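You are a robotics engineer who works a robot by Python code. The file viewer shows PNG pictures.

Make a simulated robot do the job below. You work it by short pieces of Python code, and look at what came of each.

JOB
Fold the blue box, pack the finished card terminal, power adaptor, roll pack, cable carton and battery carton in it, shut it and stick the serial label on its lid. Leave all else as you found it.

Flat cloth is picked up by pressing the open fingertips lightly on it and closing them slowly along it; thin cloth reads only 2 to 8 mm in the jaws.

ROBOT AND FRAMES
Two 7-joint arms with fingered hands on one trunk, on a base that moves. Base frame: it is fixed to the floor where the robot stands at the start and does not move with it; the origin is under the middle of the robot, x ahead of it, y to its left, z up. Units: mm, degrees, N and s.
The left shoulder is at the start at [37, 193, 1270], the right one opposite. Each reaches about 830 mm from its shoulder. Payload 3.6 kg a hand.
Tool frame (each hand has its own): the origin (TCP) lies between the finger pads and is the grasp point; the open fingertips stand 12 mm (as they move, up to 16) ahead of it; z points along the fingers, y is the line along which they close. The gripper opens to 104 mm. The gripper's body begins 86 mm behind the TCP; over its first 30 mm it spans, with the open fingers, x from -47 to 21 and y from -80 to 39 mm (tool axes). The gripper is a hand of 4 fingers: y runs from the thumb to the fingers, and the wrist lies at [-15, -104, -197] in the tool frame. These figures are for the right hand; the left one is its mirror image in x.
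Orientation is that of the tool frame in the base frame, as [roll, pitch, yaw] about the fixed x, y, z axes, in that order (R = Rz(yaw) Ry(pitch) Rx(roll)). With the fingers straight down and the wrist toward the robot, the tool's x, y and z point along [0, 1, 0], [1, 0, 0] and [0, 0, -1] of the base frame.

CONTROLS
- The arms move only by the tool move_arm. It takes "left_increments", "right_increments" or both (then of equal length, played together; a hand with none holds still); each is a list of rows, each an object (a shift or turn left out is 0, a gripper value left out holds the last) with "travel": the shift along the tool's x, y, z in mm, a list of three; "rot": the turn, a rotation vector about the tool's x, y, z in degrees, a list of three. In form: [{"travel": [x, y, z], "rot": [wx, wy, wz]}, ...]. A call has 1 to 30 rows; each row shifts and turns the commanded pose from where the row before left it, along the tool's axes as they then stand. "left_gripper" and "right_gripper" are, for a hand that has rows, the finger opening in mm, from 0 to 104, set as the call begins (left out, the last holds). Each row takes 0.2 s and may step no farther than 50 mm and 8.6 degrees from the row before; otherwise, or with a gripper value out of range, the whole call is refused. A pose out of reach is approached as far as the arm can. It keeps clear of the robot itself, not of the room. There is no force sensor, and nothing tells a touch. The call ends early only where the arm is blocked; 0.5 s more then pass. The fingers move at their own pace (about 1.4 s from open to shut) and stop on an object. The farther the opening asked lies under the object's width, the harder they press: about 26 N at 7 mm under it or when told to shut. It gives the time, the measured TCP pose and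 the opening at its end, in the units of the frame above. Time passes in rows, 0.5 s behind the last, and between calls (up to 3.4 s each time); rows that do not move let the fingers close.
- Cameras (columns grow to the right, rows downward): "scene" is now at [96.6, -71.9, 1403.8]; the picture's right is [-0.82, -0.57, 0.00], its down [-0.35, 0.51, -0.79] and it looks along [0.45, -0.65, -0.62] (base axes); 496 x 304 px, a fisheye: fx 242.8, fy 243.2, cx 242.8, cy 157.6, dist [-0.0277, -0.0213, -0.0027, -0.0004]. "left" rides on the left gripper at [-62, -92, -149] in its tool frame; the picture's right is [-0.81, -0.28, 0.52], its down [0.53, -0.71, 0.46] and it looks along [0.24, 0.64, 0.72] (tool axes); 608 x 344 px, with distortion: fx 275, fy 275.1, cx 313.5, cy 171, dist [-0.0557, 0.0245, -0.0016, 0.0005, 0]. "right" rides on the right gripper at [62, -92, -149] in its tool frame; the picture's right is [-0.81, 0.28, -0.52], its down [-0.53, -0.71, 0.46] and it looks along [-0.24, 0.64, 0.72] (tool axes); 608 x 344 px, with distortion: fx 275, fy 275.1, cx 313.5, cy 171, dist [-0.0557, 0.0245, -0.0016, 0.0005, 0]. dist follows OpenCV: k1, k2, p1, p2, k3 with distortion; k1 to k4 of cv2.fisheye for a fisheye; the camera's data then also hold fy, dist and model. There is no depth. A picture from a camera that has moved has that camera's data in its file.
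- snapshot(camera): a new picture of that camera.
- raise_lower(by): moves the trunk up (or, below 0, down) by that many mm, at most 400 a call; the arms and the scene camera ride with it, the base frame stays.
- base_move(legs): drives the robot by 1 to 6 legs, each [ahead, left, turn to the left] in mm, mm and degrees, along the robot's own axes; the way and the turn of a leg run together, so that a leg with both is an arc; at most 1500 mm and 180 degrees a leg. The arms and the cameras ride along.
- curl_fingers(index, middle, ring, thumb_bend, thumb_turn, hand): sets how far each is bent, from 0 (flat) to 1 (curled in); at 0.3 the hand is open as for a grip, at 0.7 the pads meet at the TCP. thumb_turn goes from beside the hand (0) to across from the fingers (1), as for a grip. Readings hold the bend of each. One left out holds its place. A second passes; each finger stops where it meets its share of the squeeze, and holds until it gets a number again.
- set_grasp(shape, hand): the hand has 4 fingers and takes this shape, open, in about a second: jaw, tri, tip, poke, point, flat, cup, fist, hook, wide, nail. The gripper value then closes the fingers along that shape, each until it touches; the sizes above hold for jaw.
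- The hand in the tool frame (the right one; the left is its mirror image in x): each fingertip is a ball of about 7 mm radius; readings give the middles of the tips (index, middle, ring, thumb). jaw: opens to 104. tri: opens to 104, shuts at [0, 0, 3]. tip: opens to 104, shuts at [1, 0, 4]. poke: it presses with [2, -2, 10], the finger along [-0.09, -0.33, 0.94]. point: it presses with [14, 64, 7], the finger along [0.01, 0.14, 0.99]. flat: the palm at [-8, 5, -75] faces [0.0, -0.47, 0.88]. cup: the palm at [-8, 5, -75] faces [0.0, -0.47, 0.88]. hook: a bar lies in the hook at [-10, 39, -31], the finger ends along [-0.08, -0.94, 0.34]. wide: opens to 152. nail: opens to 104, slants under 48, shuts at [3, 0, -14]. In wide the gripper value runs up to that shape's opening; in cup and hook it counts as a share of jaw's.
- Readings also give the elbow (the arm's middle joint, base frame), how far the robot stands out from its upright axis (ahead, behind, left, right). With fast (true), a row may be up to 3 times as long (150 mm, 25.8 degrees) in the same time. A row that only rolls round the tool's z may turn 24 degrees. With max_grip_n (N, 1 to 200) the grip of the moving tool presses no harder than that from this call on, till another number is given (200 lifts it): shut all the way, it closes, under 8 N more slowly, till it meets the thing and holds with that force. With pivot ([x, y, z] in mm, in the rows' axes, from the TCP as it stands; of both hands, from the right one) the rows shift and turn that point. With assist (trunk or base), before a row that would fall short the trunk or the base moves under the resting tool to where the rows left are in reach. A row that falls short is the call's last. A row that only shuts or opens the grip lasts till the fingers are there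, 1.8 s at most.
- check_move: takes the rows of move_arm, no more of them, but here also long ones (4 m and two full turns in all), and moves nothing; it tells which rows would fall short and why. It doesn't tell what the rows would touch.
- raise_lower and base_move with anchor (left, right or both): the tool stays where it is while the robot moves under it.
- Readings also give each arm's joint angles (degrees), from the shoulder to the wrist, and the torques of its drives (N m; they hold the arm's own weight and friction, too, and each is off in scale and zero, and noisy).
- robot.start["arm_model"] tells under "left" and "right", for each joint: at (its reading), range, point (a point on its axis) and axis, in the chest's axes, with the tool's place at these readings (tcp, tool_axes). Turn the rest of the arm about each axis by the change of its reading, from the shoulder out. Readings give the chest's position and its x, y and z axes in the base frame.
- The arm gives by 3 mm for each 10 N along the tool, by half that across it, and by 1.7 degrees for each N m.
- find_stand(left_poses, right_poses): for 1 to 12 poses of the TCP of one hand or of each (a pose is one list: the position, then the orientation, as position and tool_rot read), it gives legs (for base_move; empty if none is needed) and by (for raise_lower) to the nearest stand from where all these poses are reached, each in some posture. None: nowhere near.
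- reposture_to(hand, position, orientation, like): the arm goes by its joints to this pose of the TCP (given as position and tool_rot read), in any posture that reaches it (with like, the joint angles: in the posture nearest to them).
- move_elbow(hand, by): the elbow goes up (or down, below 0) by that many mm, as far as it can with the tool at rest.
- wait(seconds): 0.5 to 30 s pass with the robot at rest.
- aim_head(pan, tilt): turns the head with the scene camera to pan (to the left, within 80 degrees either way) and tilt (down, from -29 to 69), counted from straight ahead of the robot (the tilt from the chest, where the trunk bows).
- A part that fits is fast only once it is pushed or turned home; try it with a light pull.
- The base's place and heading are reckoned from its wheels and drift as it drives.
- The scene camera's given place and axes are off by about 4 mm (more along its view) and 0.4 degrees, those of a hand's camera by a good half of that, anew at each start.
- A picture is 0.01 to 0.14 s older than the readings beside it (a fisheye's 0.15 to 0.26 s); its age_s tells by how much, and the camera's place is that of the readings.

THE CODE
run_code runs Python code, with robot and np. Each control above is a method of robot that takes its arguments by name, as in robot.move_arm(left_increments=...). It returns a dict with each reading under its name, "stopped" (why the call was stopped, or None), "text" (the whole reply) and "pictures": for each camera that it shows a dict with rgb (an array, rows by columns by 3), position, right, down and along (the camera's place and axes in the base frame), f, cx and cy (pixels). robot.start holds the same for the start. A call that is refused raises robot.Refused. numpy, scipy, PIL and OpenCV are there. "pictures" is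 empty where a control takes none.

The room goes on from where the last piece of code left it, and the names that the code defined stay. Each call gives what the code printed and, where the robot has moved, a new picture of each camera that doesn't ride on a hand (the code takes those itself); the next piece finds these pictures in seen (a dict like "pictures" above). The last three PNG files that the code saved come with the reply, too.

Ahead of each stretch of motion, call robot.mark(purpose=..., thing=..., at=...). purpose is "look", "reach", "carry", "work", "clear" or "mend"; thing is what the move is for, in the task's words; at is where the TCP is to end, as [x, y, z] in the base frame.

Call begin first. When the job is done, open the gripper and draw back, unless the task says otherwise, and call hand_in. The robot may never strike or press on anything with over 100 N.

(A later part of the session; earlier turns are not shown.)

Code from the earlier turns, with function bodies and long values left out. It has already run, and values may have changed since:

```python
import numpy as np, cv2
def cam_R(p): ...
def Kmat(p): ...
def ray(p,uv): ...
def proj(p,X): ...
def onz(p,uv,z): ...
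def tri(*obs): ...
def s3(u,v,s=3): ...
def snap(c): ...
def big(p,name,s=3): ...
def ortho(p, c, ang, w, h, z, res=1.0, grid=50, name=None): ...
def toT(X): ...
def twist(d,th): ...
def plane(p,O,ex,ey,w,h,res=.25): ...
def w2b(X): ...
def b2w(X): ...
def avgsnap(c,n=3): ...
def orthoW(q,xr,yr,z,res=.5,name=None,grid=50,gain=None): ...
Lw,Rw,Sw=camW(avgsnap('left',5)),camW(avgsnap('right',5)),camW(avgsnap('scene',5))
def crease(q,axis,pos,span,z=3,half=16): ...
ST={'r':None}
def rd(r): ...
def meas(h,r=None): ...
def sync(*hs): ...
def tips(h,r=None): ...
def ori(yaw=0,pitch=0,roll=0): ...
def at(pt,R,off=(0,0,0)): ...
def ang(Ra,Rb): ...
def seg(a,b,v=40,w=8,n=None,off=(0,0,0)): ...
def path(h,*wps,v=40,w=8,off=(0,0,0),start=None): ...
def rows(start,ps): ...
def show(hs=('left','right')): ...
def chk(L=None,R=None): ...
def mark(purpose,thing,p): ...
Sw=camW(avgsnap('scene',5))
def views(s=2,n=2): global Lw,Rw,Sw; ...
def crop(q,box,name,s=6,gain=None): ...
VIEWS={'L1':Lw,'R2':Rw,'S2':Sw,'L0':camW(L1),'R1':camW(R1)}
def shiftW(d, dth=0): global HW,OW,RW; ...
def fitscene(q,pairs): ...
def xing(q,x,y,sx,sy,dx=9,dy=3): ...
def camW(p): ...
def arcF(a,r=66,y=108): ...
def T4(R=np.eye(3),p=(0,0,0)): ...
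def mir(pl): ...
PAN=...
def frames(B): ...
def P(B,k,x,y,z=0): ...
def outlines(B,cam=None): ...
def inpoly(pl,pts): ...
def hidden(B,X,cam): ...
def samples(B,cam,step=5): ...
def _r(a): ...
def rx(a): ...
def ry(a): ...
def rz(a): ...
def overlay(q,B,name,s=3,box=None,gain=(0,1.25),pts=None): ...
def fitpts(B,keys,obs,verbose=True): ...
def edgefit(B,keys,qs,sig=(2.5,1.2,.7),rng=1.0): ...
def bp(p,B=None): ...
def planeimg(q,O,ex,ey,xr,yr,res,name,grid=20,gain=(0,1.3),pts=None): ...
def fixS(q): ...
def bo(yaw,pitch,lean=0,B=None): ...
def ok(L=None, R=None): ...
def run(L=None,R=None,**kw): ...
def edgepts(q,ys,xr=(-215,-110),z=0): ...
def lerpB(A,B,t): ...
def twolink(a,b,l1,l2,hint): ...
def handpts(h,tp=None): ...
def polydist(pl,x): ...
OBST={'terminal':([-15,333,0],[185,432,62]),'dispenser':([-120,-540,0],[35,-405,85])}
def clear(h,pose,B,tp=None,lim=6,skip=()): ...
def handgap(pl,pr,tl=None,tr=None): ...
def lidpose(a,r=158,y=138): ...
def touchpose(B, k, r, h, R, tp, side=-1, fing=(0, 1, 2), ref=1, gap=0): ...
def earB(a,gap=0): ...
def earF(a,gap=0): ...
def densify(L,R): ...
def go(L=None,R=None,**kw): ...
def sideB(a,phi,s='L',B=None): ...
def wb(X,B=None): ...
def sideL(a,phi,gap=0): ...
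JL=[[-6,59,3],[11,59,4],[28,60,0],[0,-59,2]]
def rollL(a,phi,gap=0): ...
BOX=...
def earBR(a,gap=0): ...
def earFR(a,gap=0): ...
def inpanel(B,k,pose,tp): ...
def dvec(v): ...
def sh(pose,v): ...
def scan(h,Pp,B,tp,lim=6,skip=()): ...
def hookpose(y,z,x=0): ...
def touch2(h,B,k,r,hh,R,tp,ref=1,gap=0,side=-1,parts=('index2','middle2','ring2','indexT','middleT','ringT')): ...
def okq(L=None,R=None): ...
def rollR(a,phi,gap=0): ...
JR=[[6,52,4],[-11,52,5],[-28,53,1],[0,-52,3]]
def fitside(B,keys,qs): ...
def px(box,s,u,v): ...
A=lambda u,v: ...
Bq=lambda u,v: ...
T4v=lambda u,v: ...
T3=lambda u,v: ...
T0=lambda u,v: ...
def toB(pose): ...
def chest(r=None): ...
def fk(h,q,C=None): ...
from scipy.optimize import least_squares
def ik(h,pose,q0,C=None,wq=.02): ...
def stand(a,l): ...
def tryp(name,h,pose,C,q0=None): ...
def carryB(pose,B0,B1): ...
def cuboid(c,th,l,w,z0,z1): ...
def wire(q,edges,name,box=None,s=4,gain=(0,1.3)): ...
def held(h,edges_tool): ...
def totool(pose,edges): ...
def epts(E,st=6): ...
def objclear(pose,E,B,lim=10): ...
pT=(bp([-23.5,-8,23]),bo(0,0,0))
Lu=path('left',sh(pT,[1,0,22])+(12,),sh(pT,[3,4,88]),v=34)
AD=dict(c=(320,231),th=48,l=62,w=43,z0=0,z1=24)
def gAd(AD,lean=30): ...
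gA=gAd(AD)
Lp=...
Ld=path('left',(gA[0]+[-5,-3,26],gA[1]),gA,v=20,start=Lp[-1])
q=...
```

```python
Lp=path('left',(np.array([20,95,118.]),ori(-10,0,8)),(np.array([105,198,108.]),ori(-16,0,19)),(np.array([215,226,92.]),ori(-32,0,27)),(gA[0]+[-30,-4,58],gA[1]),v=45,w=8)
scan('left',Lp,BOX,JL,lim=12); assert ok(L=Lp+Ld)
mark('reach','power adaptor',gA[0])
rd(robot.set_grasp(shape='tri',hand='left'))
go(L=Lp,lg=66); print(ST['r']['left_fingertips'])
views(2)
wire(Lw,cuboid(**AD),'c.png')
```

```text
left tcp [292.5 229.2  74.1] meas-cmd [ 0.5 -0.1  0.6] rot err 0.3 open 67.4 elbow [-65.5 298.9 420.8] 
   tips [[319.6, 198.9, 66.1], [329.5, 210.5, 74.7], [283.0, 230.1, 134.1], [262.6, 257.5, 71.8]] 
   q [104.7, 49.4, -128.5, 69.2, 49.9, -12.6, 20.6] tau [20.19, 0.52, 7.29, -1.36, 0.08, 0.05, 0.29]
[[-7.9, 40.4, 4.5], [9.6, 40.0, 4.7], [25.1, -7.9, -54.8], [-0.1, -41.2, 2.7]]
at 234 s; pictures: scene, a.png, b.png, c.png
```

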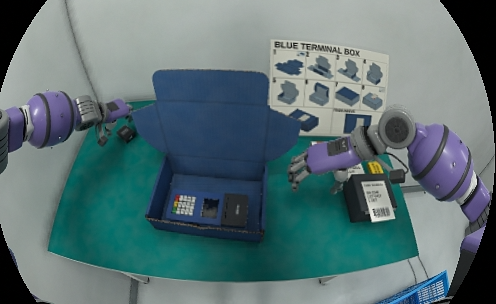

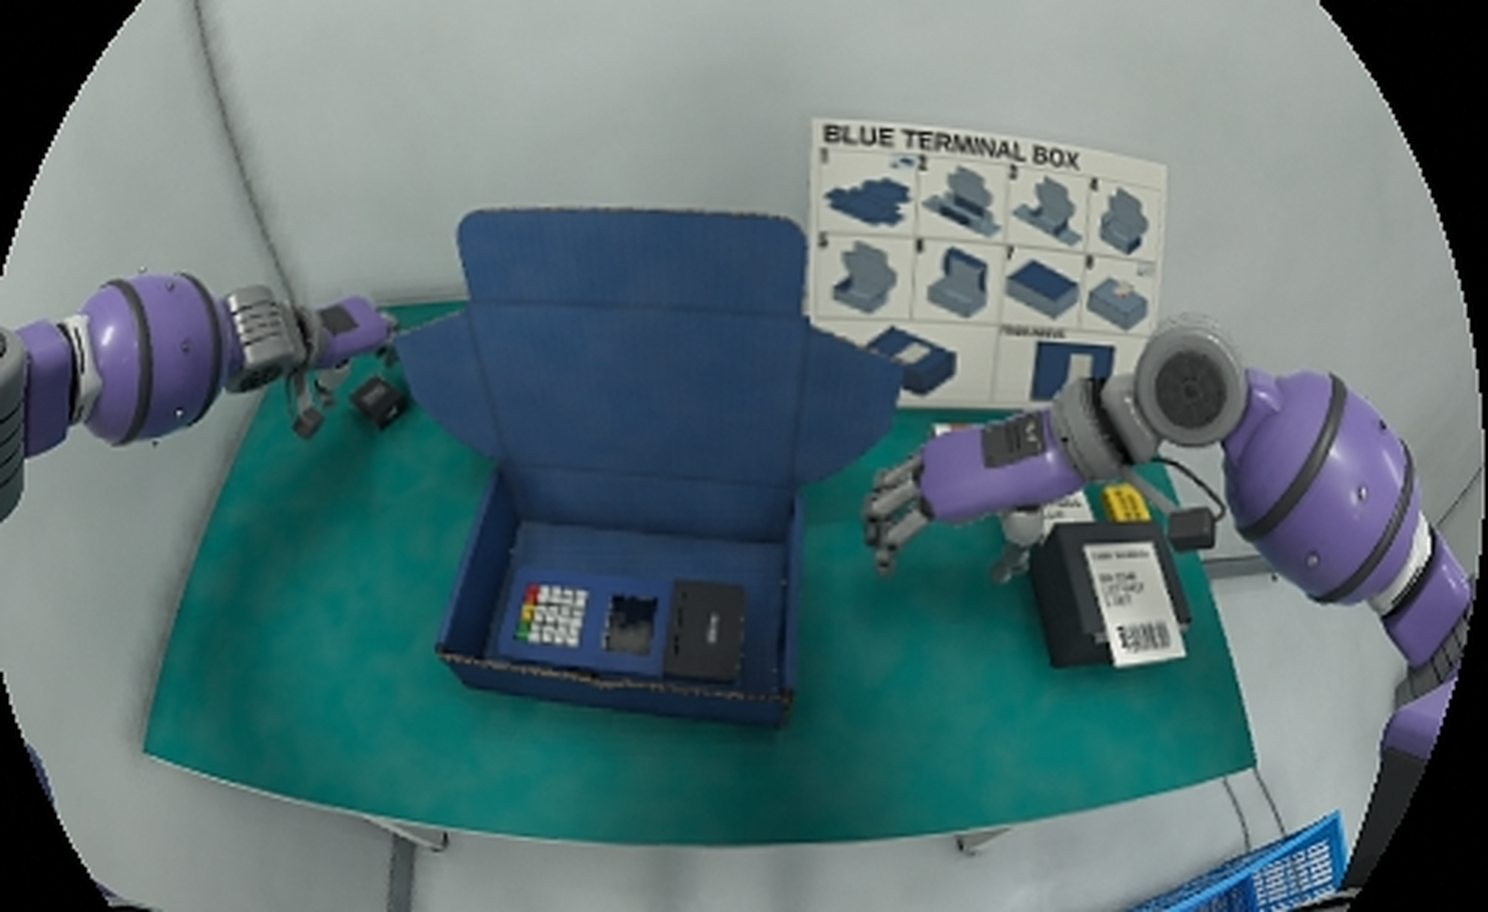

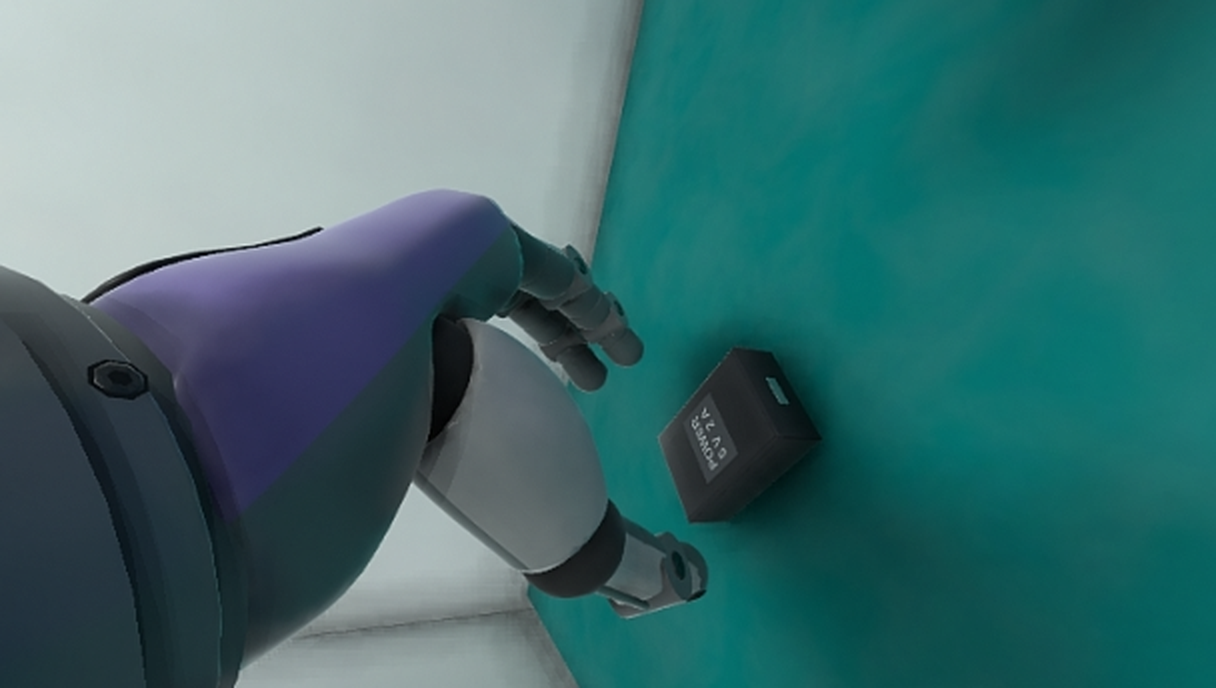

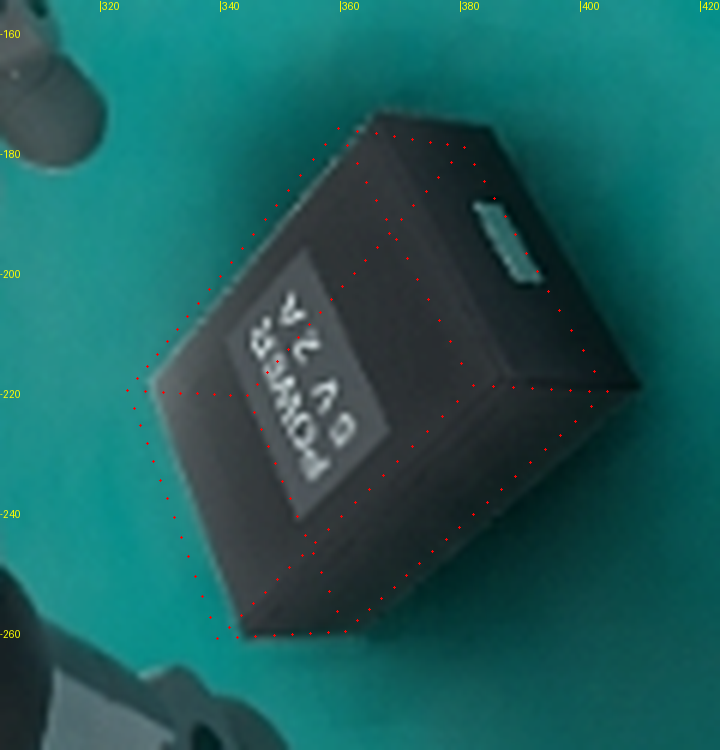

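```python
def corners(c,th,l,w,z0,z1): return np.array([[sx*l/2,sy*w/2,z] for z in (z0,z1) for sx,sy in ((1,1),(1,-1),(-1,-1),(-1,1))])@rz(th).T+[c[0],c[1],0]
def fitcub(M,obs,free=('x','y','th','l','w','z1')):
    v0=dict(x=M['c'][0],y=M['c'][1],th=M['th'],l=M['l'],w=M['w'],z1=M['z1'])
    def mk(x):
        v=dict(v0,**dict(zip(free,x))); return dict(c=(v['x'],v['y']),th=v['th'],l=v['l'],w=v['w'],z0=M['z0'],z1=v['z1'])
    f=lambda x: np.concatenate([proj(q,corners(**mk(x))[i])[0]-uv for q,i,uv in obs])
    s=least_squares(f,[v0[k] for k in free]); print(dict(zip(free,s.x.round(1))),'res',np.abs(s.fun).max().round(1)); return mk(s.x)
o=lambda u,v:(320+(u-100)/6,160+(v-35)/6)
VIEWS['L8']=Lw
AD2=fitcub(AD,[(Lw,6,o(373,108)),(Lw,2,o(490,125)),(Lw,3,o(644,386)),(Lw,7,o(508,380)),(Lw,5,o(145,382)),(Lw,4,o(240,641)),(Lw,0,o(362,636))])
wire(Lw,cuboid(**AD2),'c.png'); wire(VIEWS['L7'],cuboid(**AD2),'a.png')
```

```text
{'x': np.float64(316.3), 'y': np.float64(228.7), 'th': np.float64(47.4), 'l': np.float64(64.2), 'w': np.float64(44.6), 'z1': np.float64(23.1)} res 0.9
at 234 s; pictures: c.png, a.png
```

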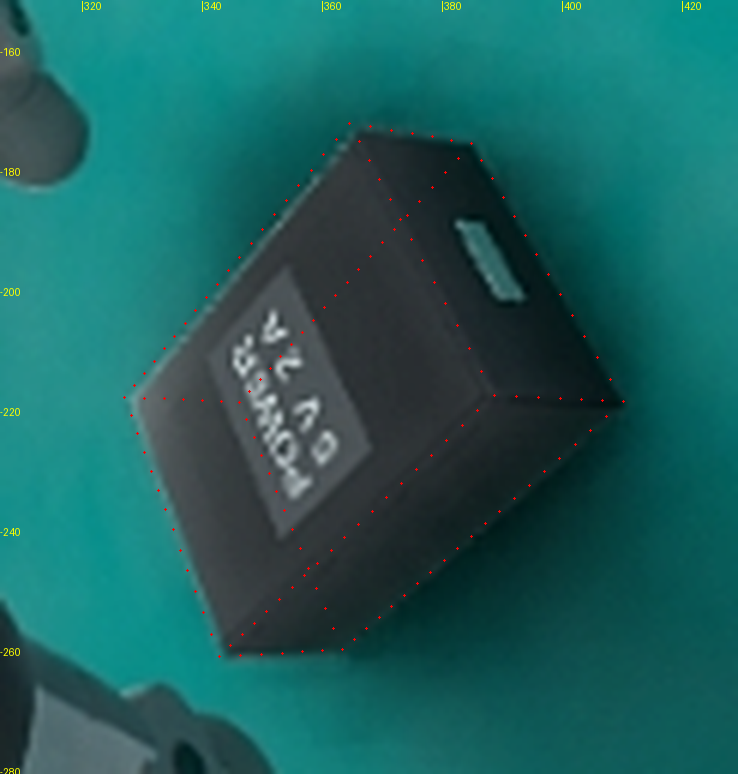

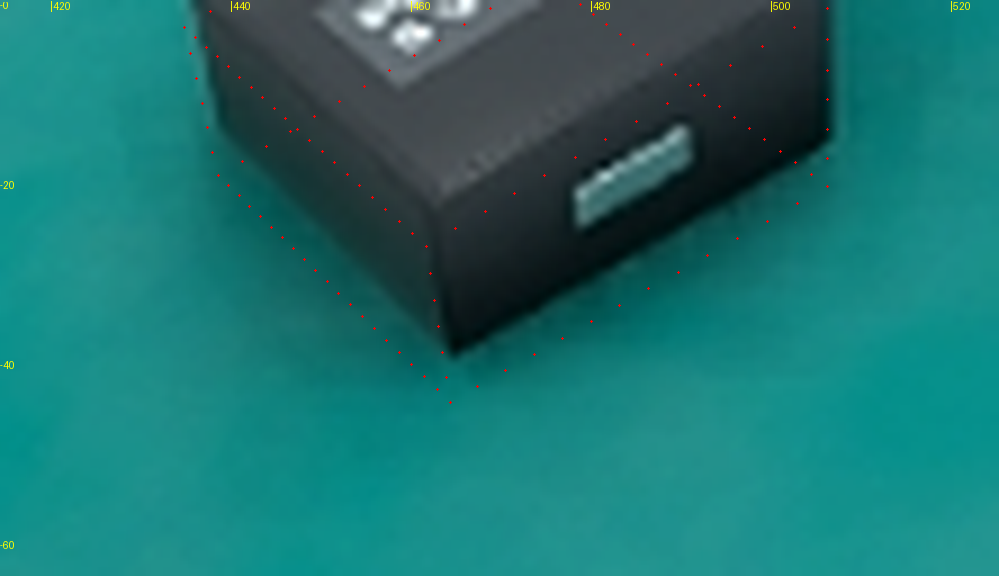

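```python
AD=dict(AD2,c=(317,229.2))
gA=(np.array([*AD['c'],17.])+4*rz(AD['th'])[:,0],ori(AD['th']-90,0,30))
run(L=path('left',(gA[0]+[-5,-3,26],gA[1]),gA+(10,),v=20))
go(L=[gA]*7,lg=0); print(ST['r']['left_fingertips'])
gAm=meas('left'); views(2); wire(Lw,cuboid(**AD),'a.png')
mark('carry','power adaptor',bp([55,45,20]))
go(L=path('left',(gA[0]+[-3,0,12],gA[1],8),(gA[0]+[-30,-2,55],gA[1],25))); print(ST['r']['left_fingertips'])
EA=totool(gAm,cuboid(**AD))
Lw=camW(avgsnap('left',2)); big(Lw,'b.png',2); wire(Lw,held('left',EA),'c.png')
```

```text
left tcp [322.1 232.   19.2] meas-cmd [ 2.4 -0.1  2.2] rot err 0.4 open 67.4 elbow [-29.7 225.6 387.2] 
   tips [[348.6, 201.2, 11.2], [358.7, 212.6, 19.7], [312.7, 233.1, 79.3], [292.7, 261.0, 17.0]] 
   q [98.6, 33.0, -148.0, 45.4, 61.5, 5.2, 28.8] tau [22.11, 0.08, 5.24, -3.43, 0.49, 0.08, 0.18]
left tcp [322.2 231.7  19.1] meas-cmd [ 2.5 -0.4  2.1] rot err 0.4 open 31.1 elbow [-29.7 225.6 387.2] 
   tips [[335.2, 213.2, 11.4], [345.1, 224.4, 19.5], [311.2, 228.1, 85.9], [301.1, 253.5, 16.2]] 
   q [98.6, 33.1, -147.8, 45.4, 61.4, 5.2, 28.8] tau [23.57, 0.55, 4.41, -3.13, 0.36, 0.01, 0.24]
[[-7.9, 22.2, 4.2], [9.1, 21.8, 4.7], [24.5, -5.9, -62.9], [-0.1, -30.3, 3.4]]
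left tcp [292.5 229.9  74.3] meas-cmd [ 2.8 -0.2  2.3] rot err 0.4 open 31.0 elbow [-65.3 297.6 425.6] 
   tips [[305.5, 211.4, 66.6], [315.5, 222.6, 74.7], [281.7, 225.9, 143.0], [271.4, 251.7, 71.4]] 
   q [105.9, 49.1, -130.7, 69.2, 50.4, -11.0, 20.7] tau [21.26, 0.41, 7.14, -1.62, 0.21, 0.1, 0.22]
[[-7.9, 22.2, 4.2], [9.1, 21.8, 4.7], [25.3, -5.5, -64.7], [-0.1, -30.3, 3.4]]
at 240 s; pictures: scene, a.png, b.png, c.png
```

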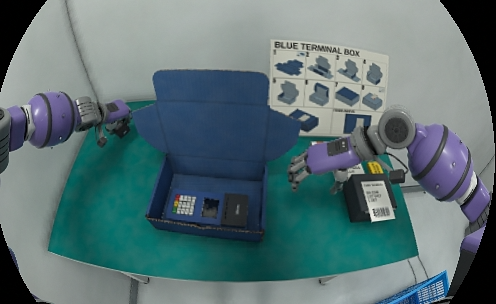

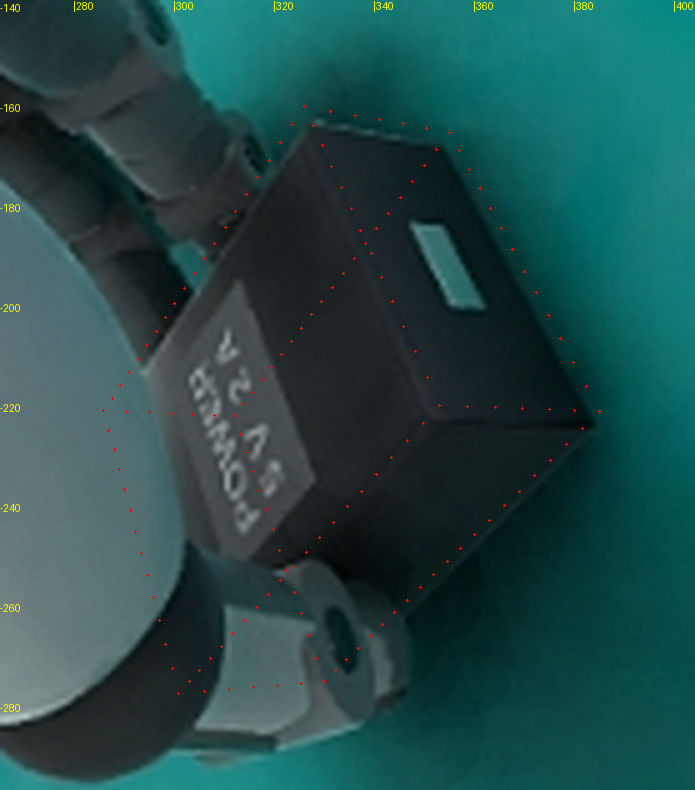

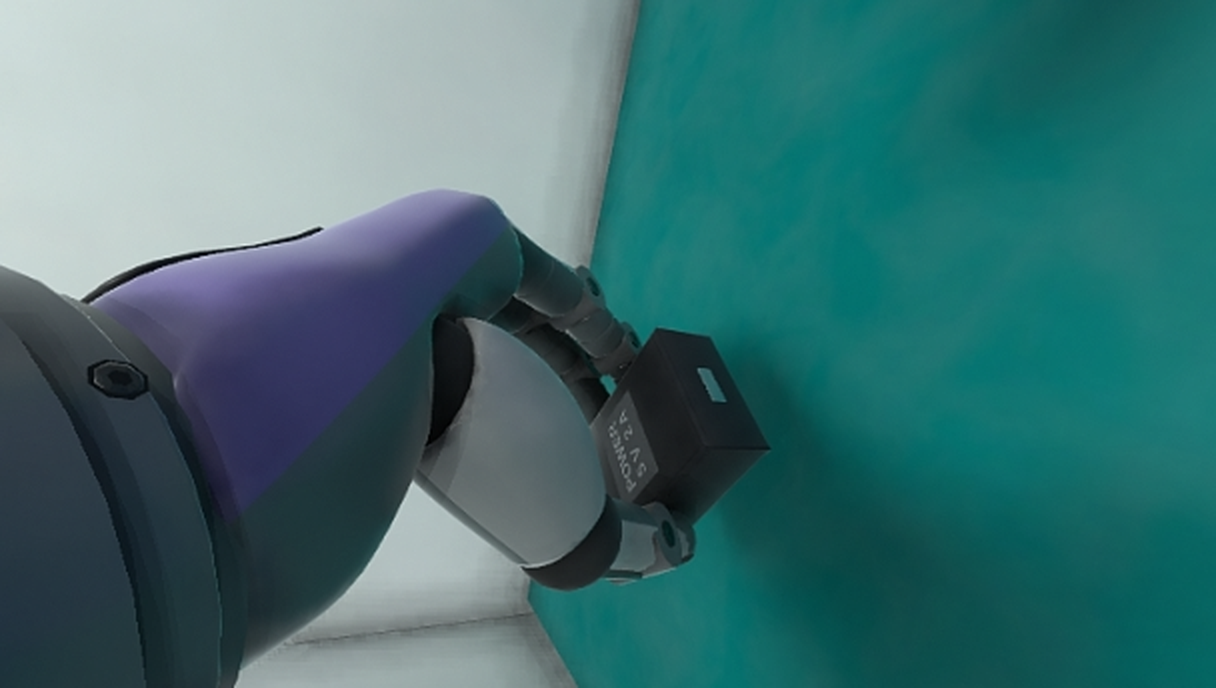

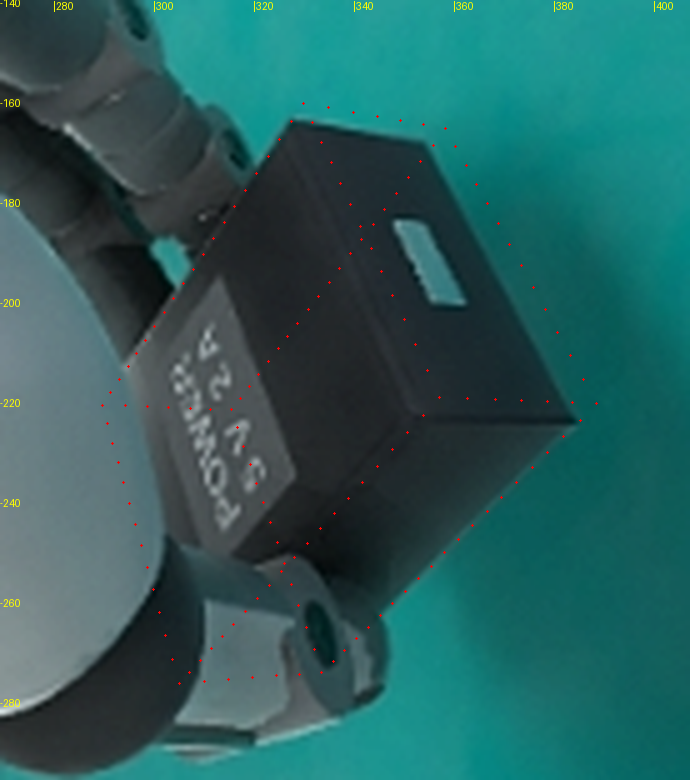

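```python
def placepose(g,M,c,th,z0):
    # pose of the hand that puts the held thing (model M at grasp pose g) at centre c, heading th, floor z0
    Rz=rz(th-M['th']); return (np.array([c[0],c[1],z0])+Rz@(g[0]-[*M['c'],0]),Rz@g[1])
sync('left'); OBST.pop('terminal',None)
ADh=dict(AD,c=tuple(np.array(AD['c'])+1.5*rz(AD['th'])[:2,0]))
EA=totool(gAm,cuboid(**ADh))
pA=placepose(gAm,ADh,bp([52.5,42,0]),BOX['th'],3); print(wb(pA[0]))
Lp=path('left',(np.array([200,232,100.]),ori(-48,0,30)),(np.array([105,195,118.]),ori(-66,0,30)),(bp([25,125,122]),ori(-88,0,30)),sh(pA,[-2,8,92]),sh(pA,[2,0,48]),v=42,w=8)
tp=ST['r']['left_fingertips']; q=np.array(ST['r']['left_joint angles'])
for i,x in enumerate(Lp+[pA]):
    q,e,pts=ik('left',x,q); print(i,wb(x[0]).round(),objclear(x,EA,BOX,14),{str(k):v for k,v in clear('left',x,BOX,tp,12).items()},'e%.1f'%e,q.round(),pts[3].round())
print(okq(L=Lp+[pA]))
```

```text
[56.4 39.9 22.1]
0 [165. 330.  83.] {} {} e0.0 [ 106.   57. -126.   80.   43.  -15.   22.] [-92. 328. 429.]
1 [135. 323.  91.] {} {} e0.0 [ 107.   63. -125.   89.   38.  -18.   22.] [-118.  351.  433.]
2 [105. 317. 100.] {} {} e0.0 [ 109.   69. -125.   97.   35.  -20.   21.] [-145.  371.  437.]
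3 [ 76. 298. 106.] {} {} e0.0 [ 112.   74. -128.  104.   36.  -19.   14.] [-168.  384.  441.]
4 [ 48. 279. 112.] {} {} e0.0 [ 117.   79. -133.  111.   40.  -17.    5.] [-191.  395.  444.]
5 [ 20. 260. 118.] {} {} e0.0 [ 121.   84. -136.  116.   49.  -17.  -10.] [-216.  405.  442.]
6 [ 21. 226. 119.] {} {} e0.0 [ 121.   81. -136.  118.   48.  -16.  -11.] [-201.  399.  445.]
7 [ 23. 192. 120.] {} {} e0.0 [ 120.   77. -136.  120.   47.  -16.  -11.] [-183.  392.  449.]
8 [ 24. 159. 121.] {} {} e0.0 [ 119.   73. -135.  121.   47.  -15.  -11.] [-164.  382.  452.]
9 [ 25. 125. 122.] {} {} e0.0 [ 118.   68. -135.  122.   47.  -15.  -11.] [-142.  369.  455.]
10 [ 40.  86. 118.] {} {} e0.0 [ 120.   58. -138.  118.   50.  -10.  -13.] [-102.  337.  469.]
11 [ 54.  48. 114.] {'lid': 12.3} {} e0.0 [ 123.   47. -143.  113.   53.   -2.  -12.] [-64. 292. 488.]
12 [56. 44. 92.] {'B': 8.5, 'lid': 9.7} {} e0.0 [ 116.   47. -138.  111.   51.   -4.  -13.] [-61. 291. 464.]
13 [58. 40. 70.] {'B': 4.0, 'lid': 10.9} {} e0.0 [ 110.   47. -134.  108.   49.   -4.  -13.] [-59. 289. 441.]
14 [56. 40. 22.] {'base': -0.0, 'B': 0.6} {'indexT/base': 4, 'indexT/table': 7, 'thumbT/base': 9} e0.0 [  98.   46. -128.  101.   45.   -3.  -15.] [-61. 285. 397.]
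ok
at 240 s; pictures: scene
```

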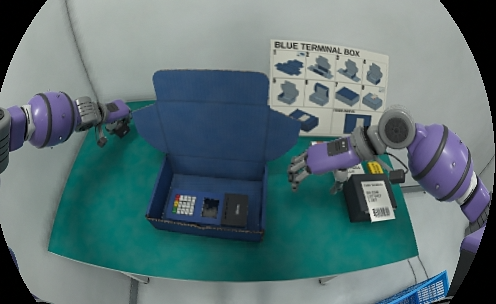

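```python
go(L=Lp)
views(2,3)
ETb=cuboid(bp([-23.5,2,0])[:2],BOX['th']-90,198,84,3,38)
B2=edgefit(BOX,['x','y','th','B'],[Sw,Lw,Rw])
wire(Rw,held('left',EA)+ETb,'c.png',box=(260,0,420,160),s=6); overlay(Lw,BOX,'b.png',2,pts=epts(held('left',EA),12)); wire(Sw,held('left',EA)+ETb,'a.png',box=(140,130,280,250),s=7)
```

```text
left tcp [ 91.3 -28.6  69. ] meas-cmd [-1.8 -0.7 -1.1] rot err 0.4 open 31.0 elbow [-74.1 304.5 415.3] 
   tips [[81.7, -49.2, 61.4], [96.4, -52.2, 69.5], [81.6, -22.1, 137.8], [101.2, 1.5, 67.3]] 
   q [100.7, 50.9, -122.6, 107.6, 68.9, -10.1, -39.2] tau [16.69, 0.5, 8.18, 0.92, 0.18, 0.35, 0.31]
{'x': 26.3, 'y': -54.5, 'th': -13.0, 'B': 83.5}
at 243 s; pictures: scene, c.png, b.png, a.png
```

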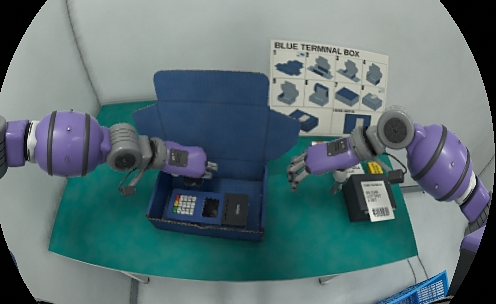

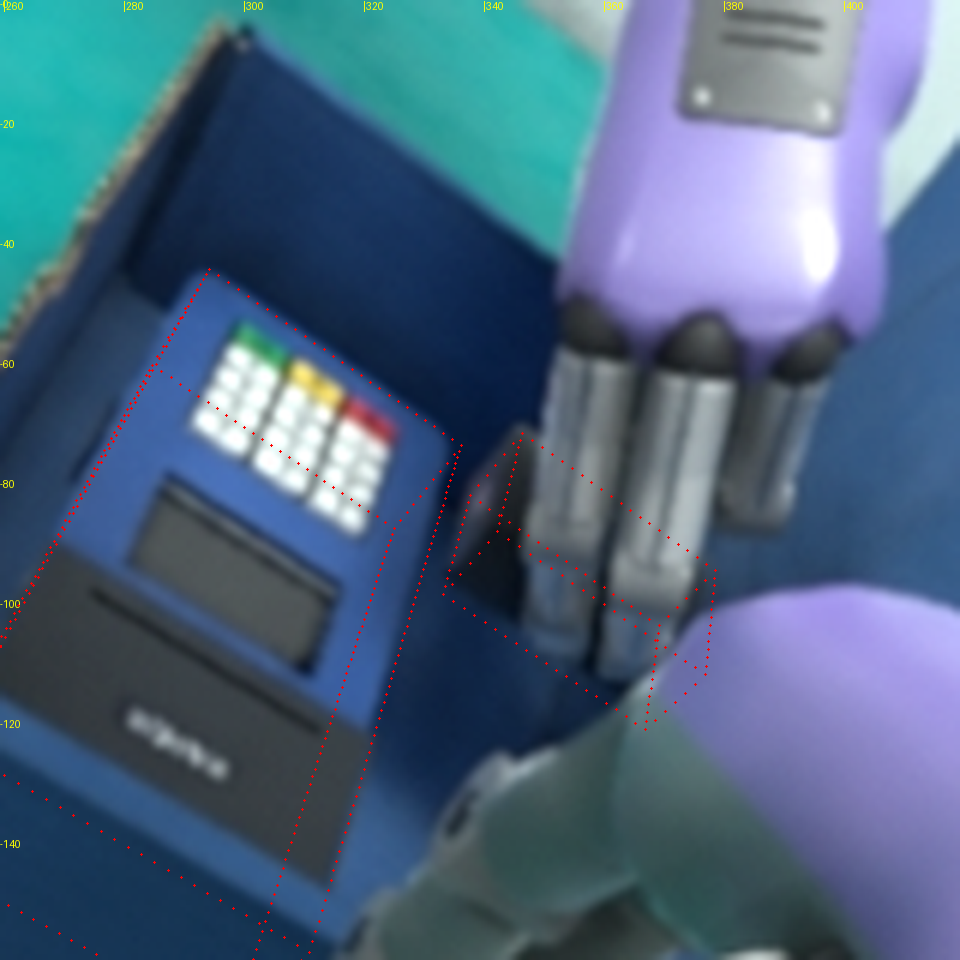

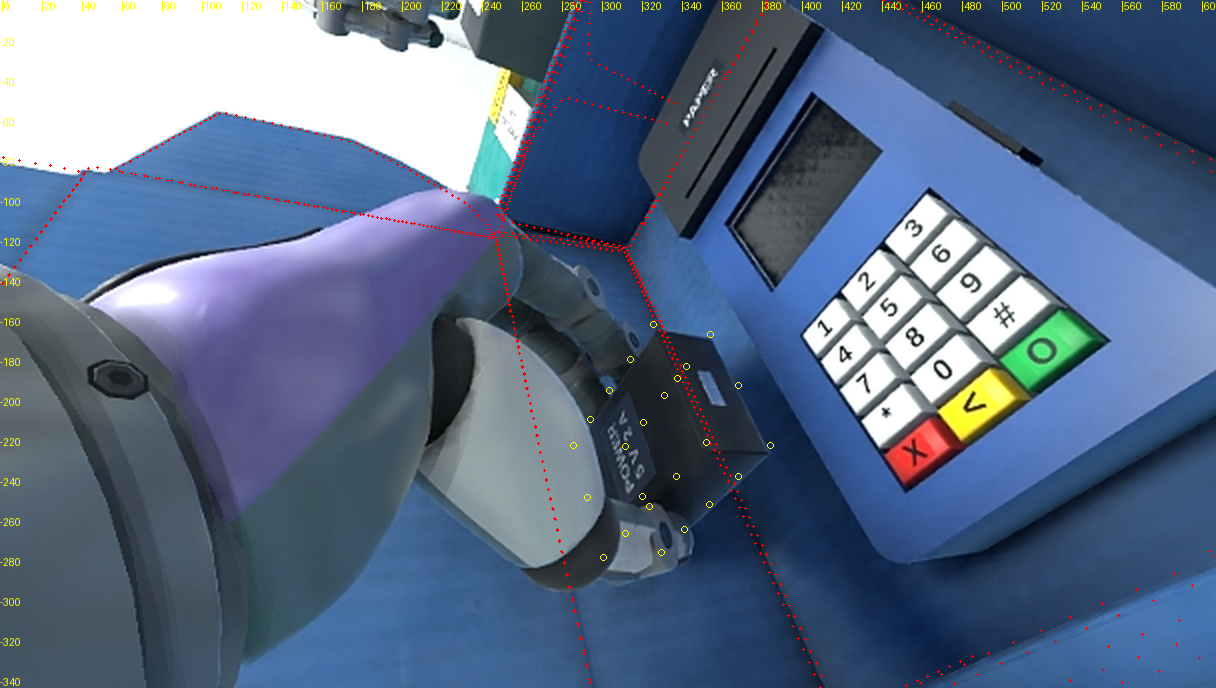

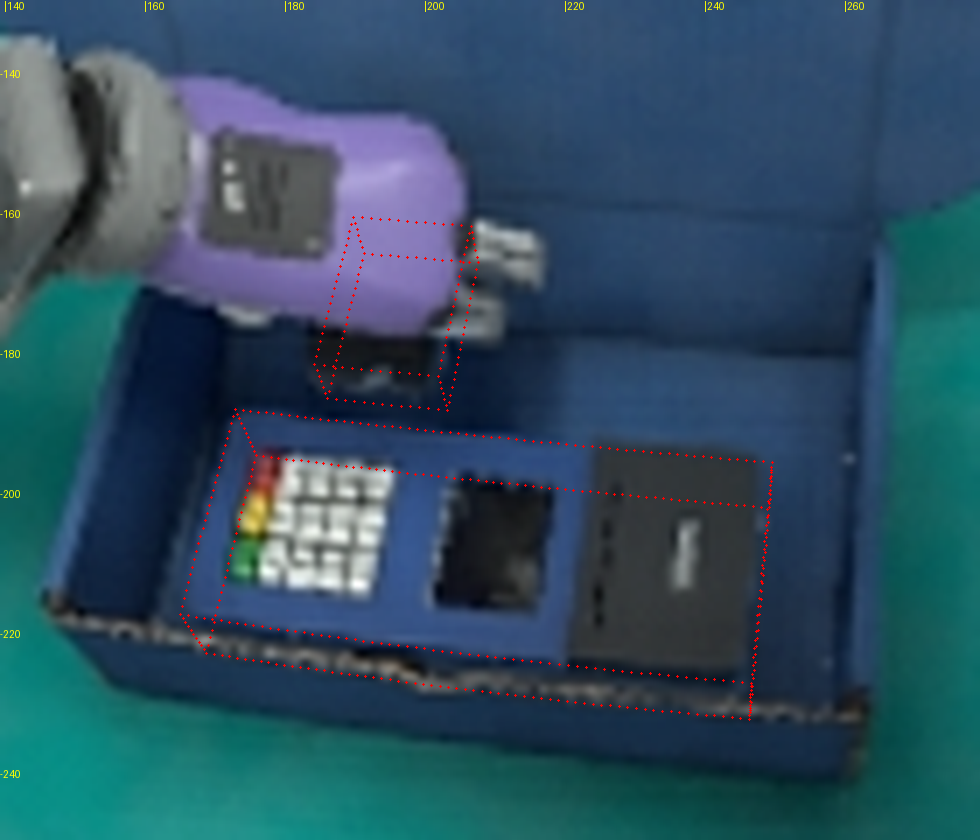

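```python
pA2=sh(pA,[1.8,0,.3])
go(L=path('left',sh(pA,[3.8,0,34]),sh(pA,[3.5,0,18]),sh(pA2,[0,0,4]),pA2,v=10))
Lw=camW(avgsnap('left',2)); big(Lw,'a.png',2)
mark('clear','power adaptor',pA[0]+[-25,5,95])
go(L=[pA2]*3,lg=60)
go(L=path('left',sh(pA2,[-2,0,20])+(12,),sh(pA2,[-22,4,92]),v=30))
Lw=camW(avgsnap('left',2)); big(Lw,'b.png',2); Rw=camW(avgsnap('right',2)); big(Rw,'c.png',2)
```

```text
left tcp [ 92.2 -28.5  19.6] meas-cmd [-0.7 -0.6 -2.8] rot err 0.5 open 30.7 elbow [-70.5 291.7 385.7] 
   tips [[81.5, -48.2, 11.2], [96.4, -52.3, 20.4], [82.4, -22.0, 88.4], [100.1, 1.5, 17.3]] 
   q [93.5, 47.5, -121.8, 100.4, 66.4, -5.7, -39.9] tau [15.88, 1.04, 6.91, 0.97, 0.27, 0.27, 0.23]
left tcp [ 93.3 -28.2  20. ] meas-cmd [ 0.4 -0.2 -2.4] rot err 0.4 open 61.5 elbow [-69.4 290.7 383. ] 
   tips [[79.5, -61.7, 11.4], [94.8, -66.2, 21.3], [88.5, -20.2, 80.8], [103.1, 8.1, 17.5]] 
   q [93.5, 47.4, -121.9, 100.3, 66.4, -5.7, -39.9] tau [17.37, 0.88, 7.32, 1.15, 0.28, 0.37, 0.27]
left tcp [ 71.7 -20.  114.3] meas-cmd [-0.7 -0.9 -0.1] rot err 0.5 open 61.6 elbow [-96.3 330.5 430.5] 
   tips [[57.9, -53.6, 105.7], [73.2, -58.0, 115.6], [66.8, -12.0, 175.1], [81.5, 16.2, 111.8]] 
   q [104.6, 57.7, -119.6, 117.3, 68.6, -16.9, -38.0] tau [16.05, 0.54, 8.2, 1.18, 0.35, 0.34, 0.24]
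at 248 s; pictures: scene, a.png, b.png, c.png
```

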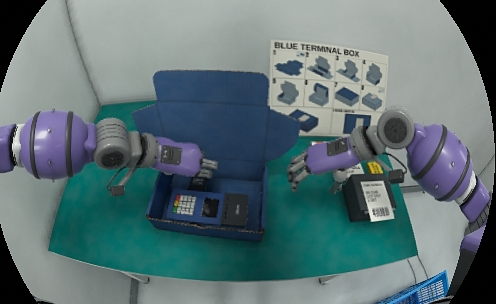

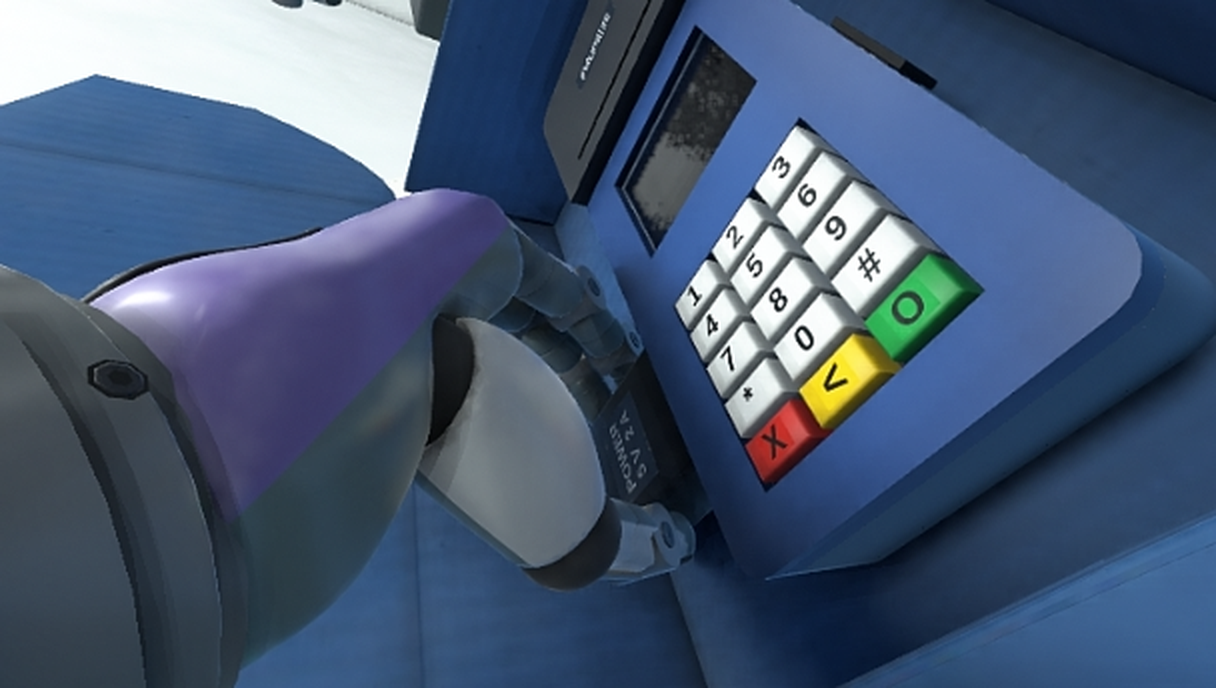

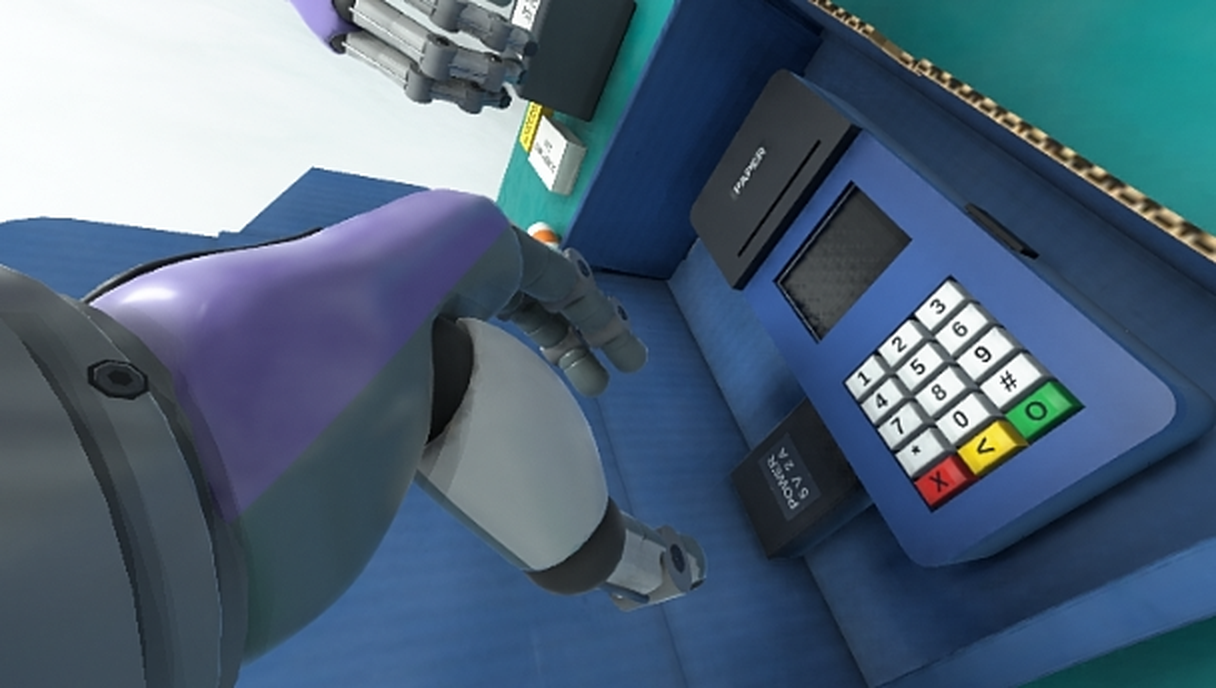

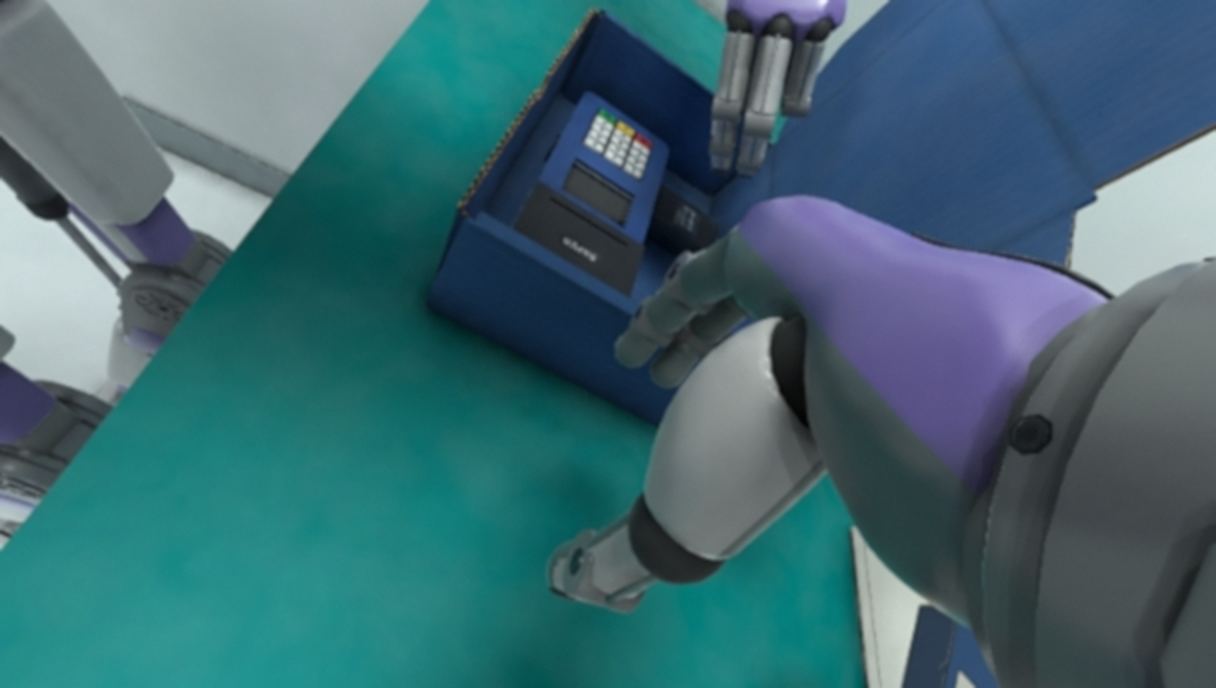

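```python
RP=dict(c=(164,-392),th=-4,l=64,w=59,z0=0,z1=32)
OBST.update(dispenser=([-80,-542,0],[28,-412,72]),label=([-124,-517,68],[2,-427,73]),card=([245,-620,0],[330,-250,260]))
def gRP(M,lean=10): return (np.array([*M['c'],18.5])+8*rz(M['th'])[:,1],ori(M['th'],0,-lean))
gR=gRP(RP); sync()
Rp=path('right',(np.array([10,-375,120.]),ori(38,0,-3)),(np.array([95,-392,95.]),ori(8,0,-8)),(gR[0]+[-12,0,52],gR[1]),v=42,w=8)
Lp=path('left',(bp([15,130,128]),bo(-88,0,18)),(bp([20,225,135]),bo(-82,0,8)),v=30)
for i,x in enumerate(Rp+[gR]):
    q,e,pts=ik('right',x,np.array(ST['r']['right_joint angles']))
    fa=np.linspace(pts[4],pts[5],12); F=frames(BOX); dfa=min(polydist(PAN[k][3],(fa-F[k][:3,3])@F[k][:3,:3]).min() for k in ('lid','tuck','DR'))
    print(i,x[0].round(),{str(k):v for k,v in clear('right',x,BOX,JR,25).items()},'e%.1f'%e,round(dfa))
scan('left',Lp,BOX,None,12); tryp('L','left',Lp[-1],chest(),np.array(ST['r']['left_joint angles']))
print(okq(Lp,Rp+[gR]))
```

```text
0 [ -21. -301.  129.] {} e0.0 217
1 [ -13. -319.  127.] {} e0.0 227
2 [  -5. -338.  125.] {} e0.0 237
3 [   2. -356.  122.] {} e0.0 245
4 [  10. -375.  120.] {} e0.0 252
5 [  31. -379.  114.] {} e0.0 235
6 [  52. -384.  108.] {} e0.0 216
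7 [  74. -388.  101.] {'thumbT/dispenser': 21} e0.0 195
8 [  95. -392.   95.] {'thumbT/dispenser': 21} e0.0 173
9 [ 124. -388.   83.] {} e0.0 139
10 [ 153. -384.   70.] {'cam/DR': 9} e0.0 106
11 [ 165. -384.   18.] {'cam/DR': 1, 'index1/card': 21, 'index2/card': 21, 'index2/table': 18, 'indexT/card': 21, 'indexT/table': 7, 'middle2/card': 24, 'middle2/table': 20, 'middleT/card': 22, 'middleT/table': 8, 'ring2/card': 23, 'ringT/card': 23, 'ringT/table': 15, 'thumb2/table': 24, 'thumbT/table': 9} e0.0 92
L left err 0.0 q [99, 72, -102, 93, 127, -54, -88] elbow [-157, 376, 428] wrist [94, 270, 330] sw 457
ok
at 248 s; pictures: scene
```

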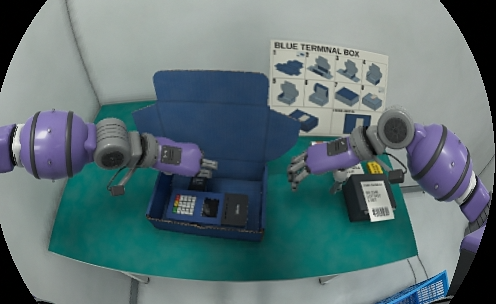

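```python
gR=gRP(RP,4)
Rp=path('right',(np.array([10,-378,122.]),ori(38,0,-1)),(np.array([95,-396,100.]),ori(8,0,-3)),(gR[0]+[-10,-4,56],gR[1]),v=42,w=8)
scan('right',Rp+[gR],BOX,JR,lim=18)
mark('reach','roll pack',gR[0])
run(Lp,Rp,rg=88)
views(2,3)
CB=dict(c=(74,-457.5),th=-2,l=52,w=97,z0=0,z1=19); BT=dict(c=(63,-561),th=0,l=67,w=45,z0=0,z1=12)
wire(Rw,cuboid(**RP)+cuboid(**CB)+cuboid(**BT),'c.png',box=(0,0,608,344),s=2)
```

```text
right 11 [ 208. -291.   18.] {'cam/DR': 15, 'indexT/table': 7, 'middleT/table': 7, 'ringT/table': 12, 'thumbT/table': 9}
left tcp [ 98.  160.2 134.2] meas-cmd [ 1.  -0.9 -0.8] rot err 0.2 open 61.6 elbow [-153.9  375.   433.1] 
   tips [[86.2, 125.2, 129.3], [104.5, 122.7, 132.4], [115.5, 166.7, 192.8], [101.6, 197.4, 130.5]] 
   q [104.0, 71.3, -109.2, 92.4, 129.3, -52.3, -90.0] tau [14.1, 0.19, 8.51, 0.06, 0.79, -0.04, 0.27]
right tcp [ 154.2 -386.3   73.6] meas-cmd [-0.4  1.7 -0.9] rot err 0.2 open 88.2 elbow [-218.  -486.7  270.5] 
   tips [[205.4, -383.9, 68.5], [203.9, -401.0, 70.4], [203.9, -416.6, 75.9], [101.7, -382.8, 69.9]] 
   q [55.1, 41.0, -46.2, 90.6, 30.8, -64.0, 33.5] tau [12.02, 5.45, 6.4, 3.49, -0.57, 0.46, 0.1]
at 251 s; pictures: scene, a.png, b.png, c.png
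```

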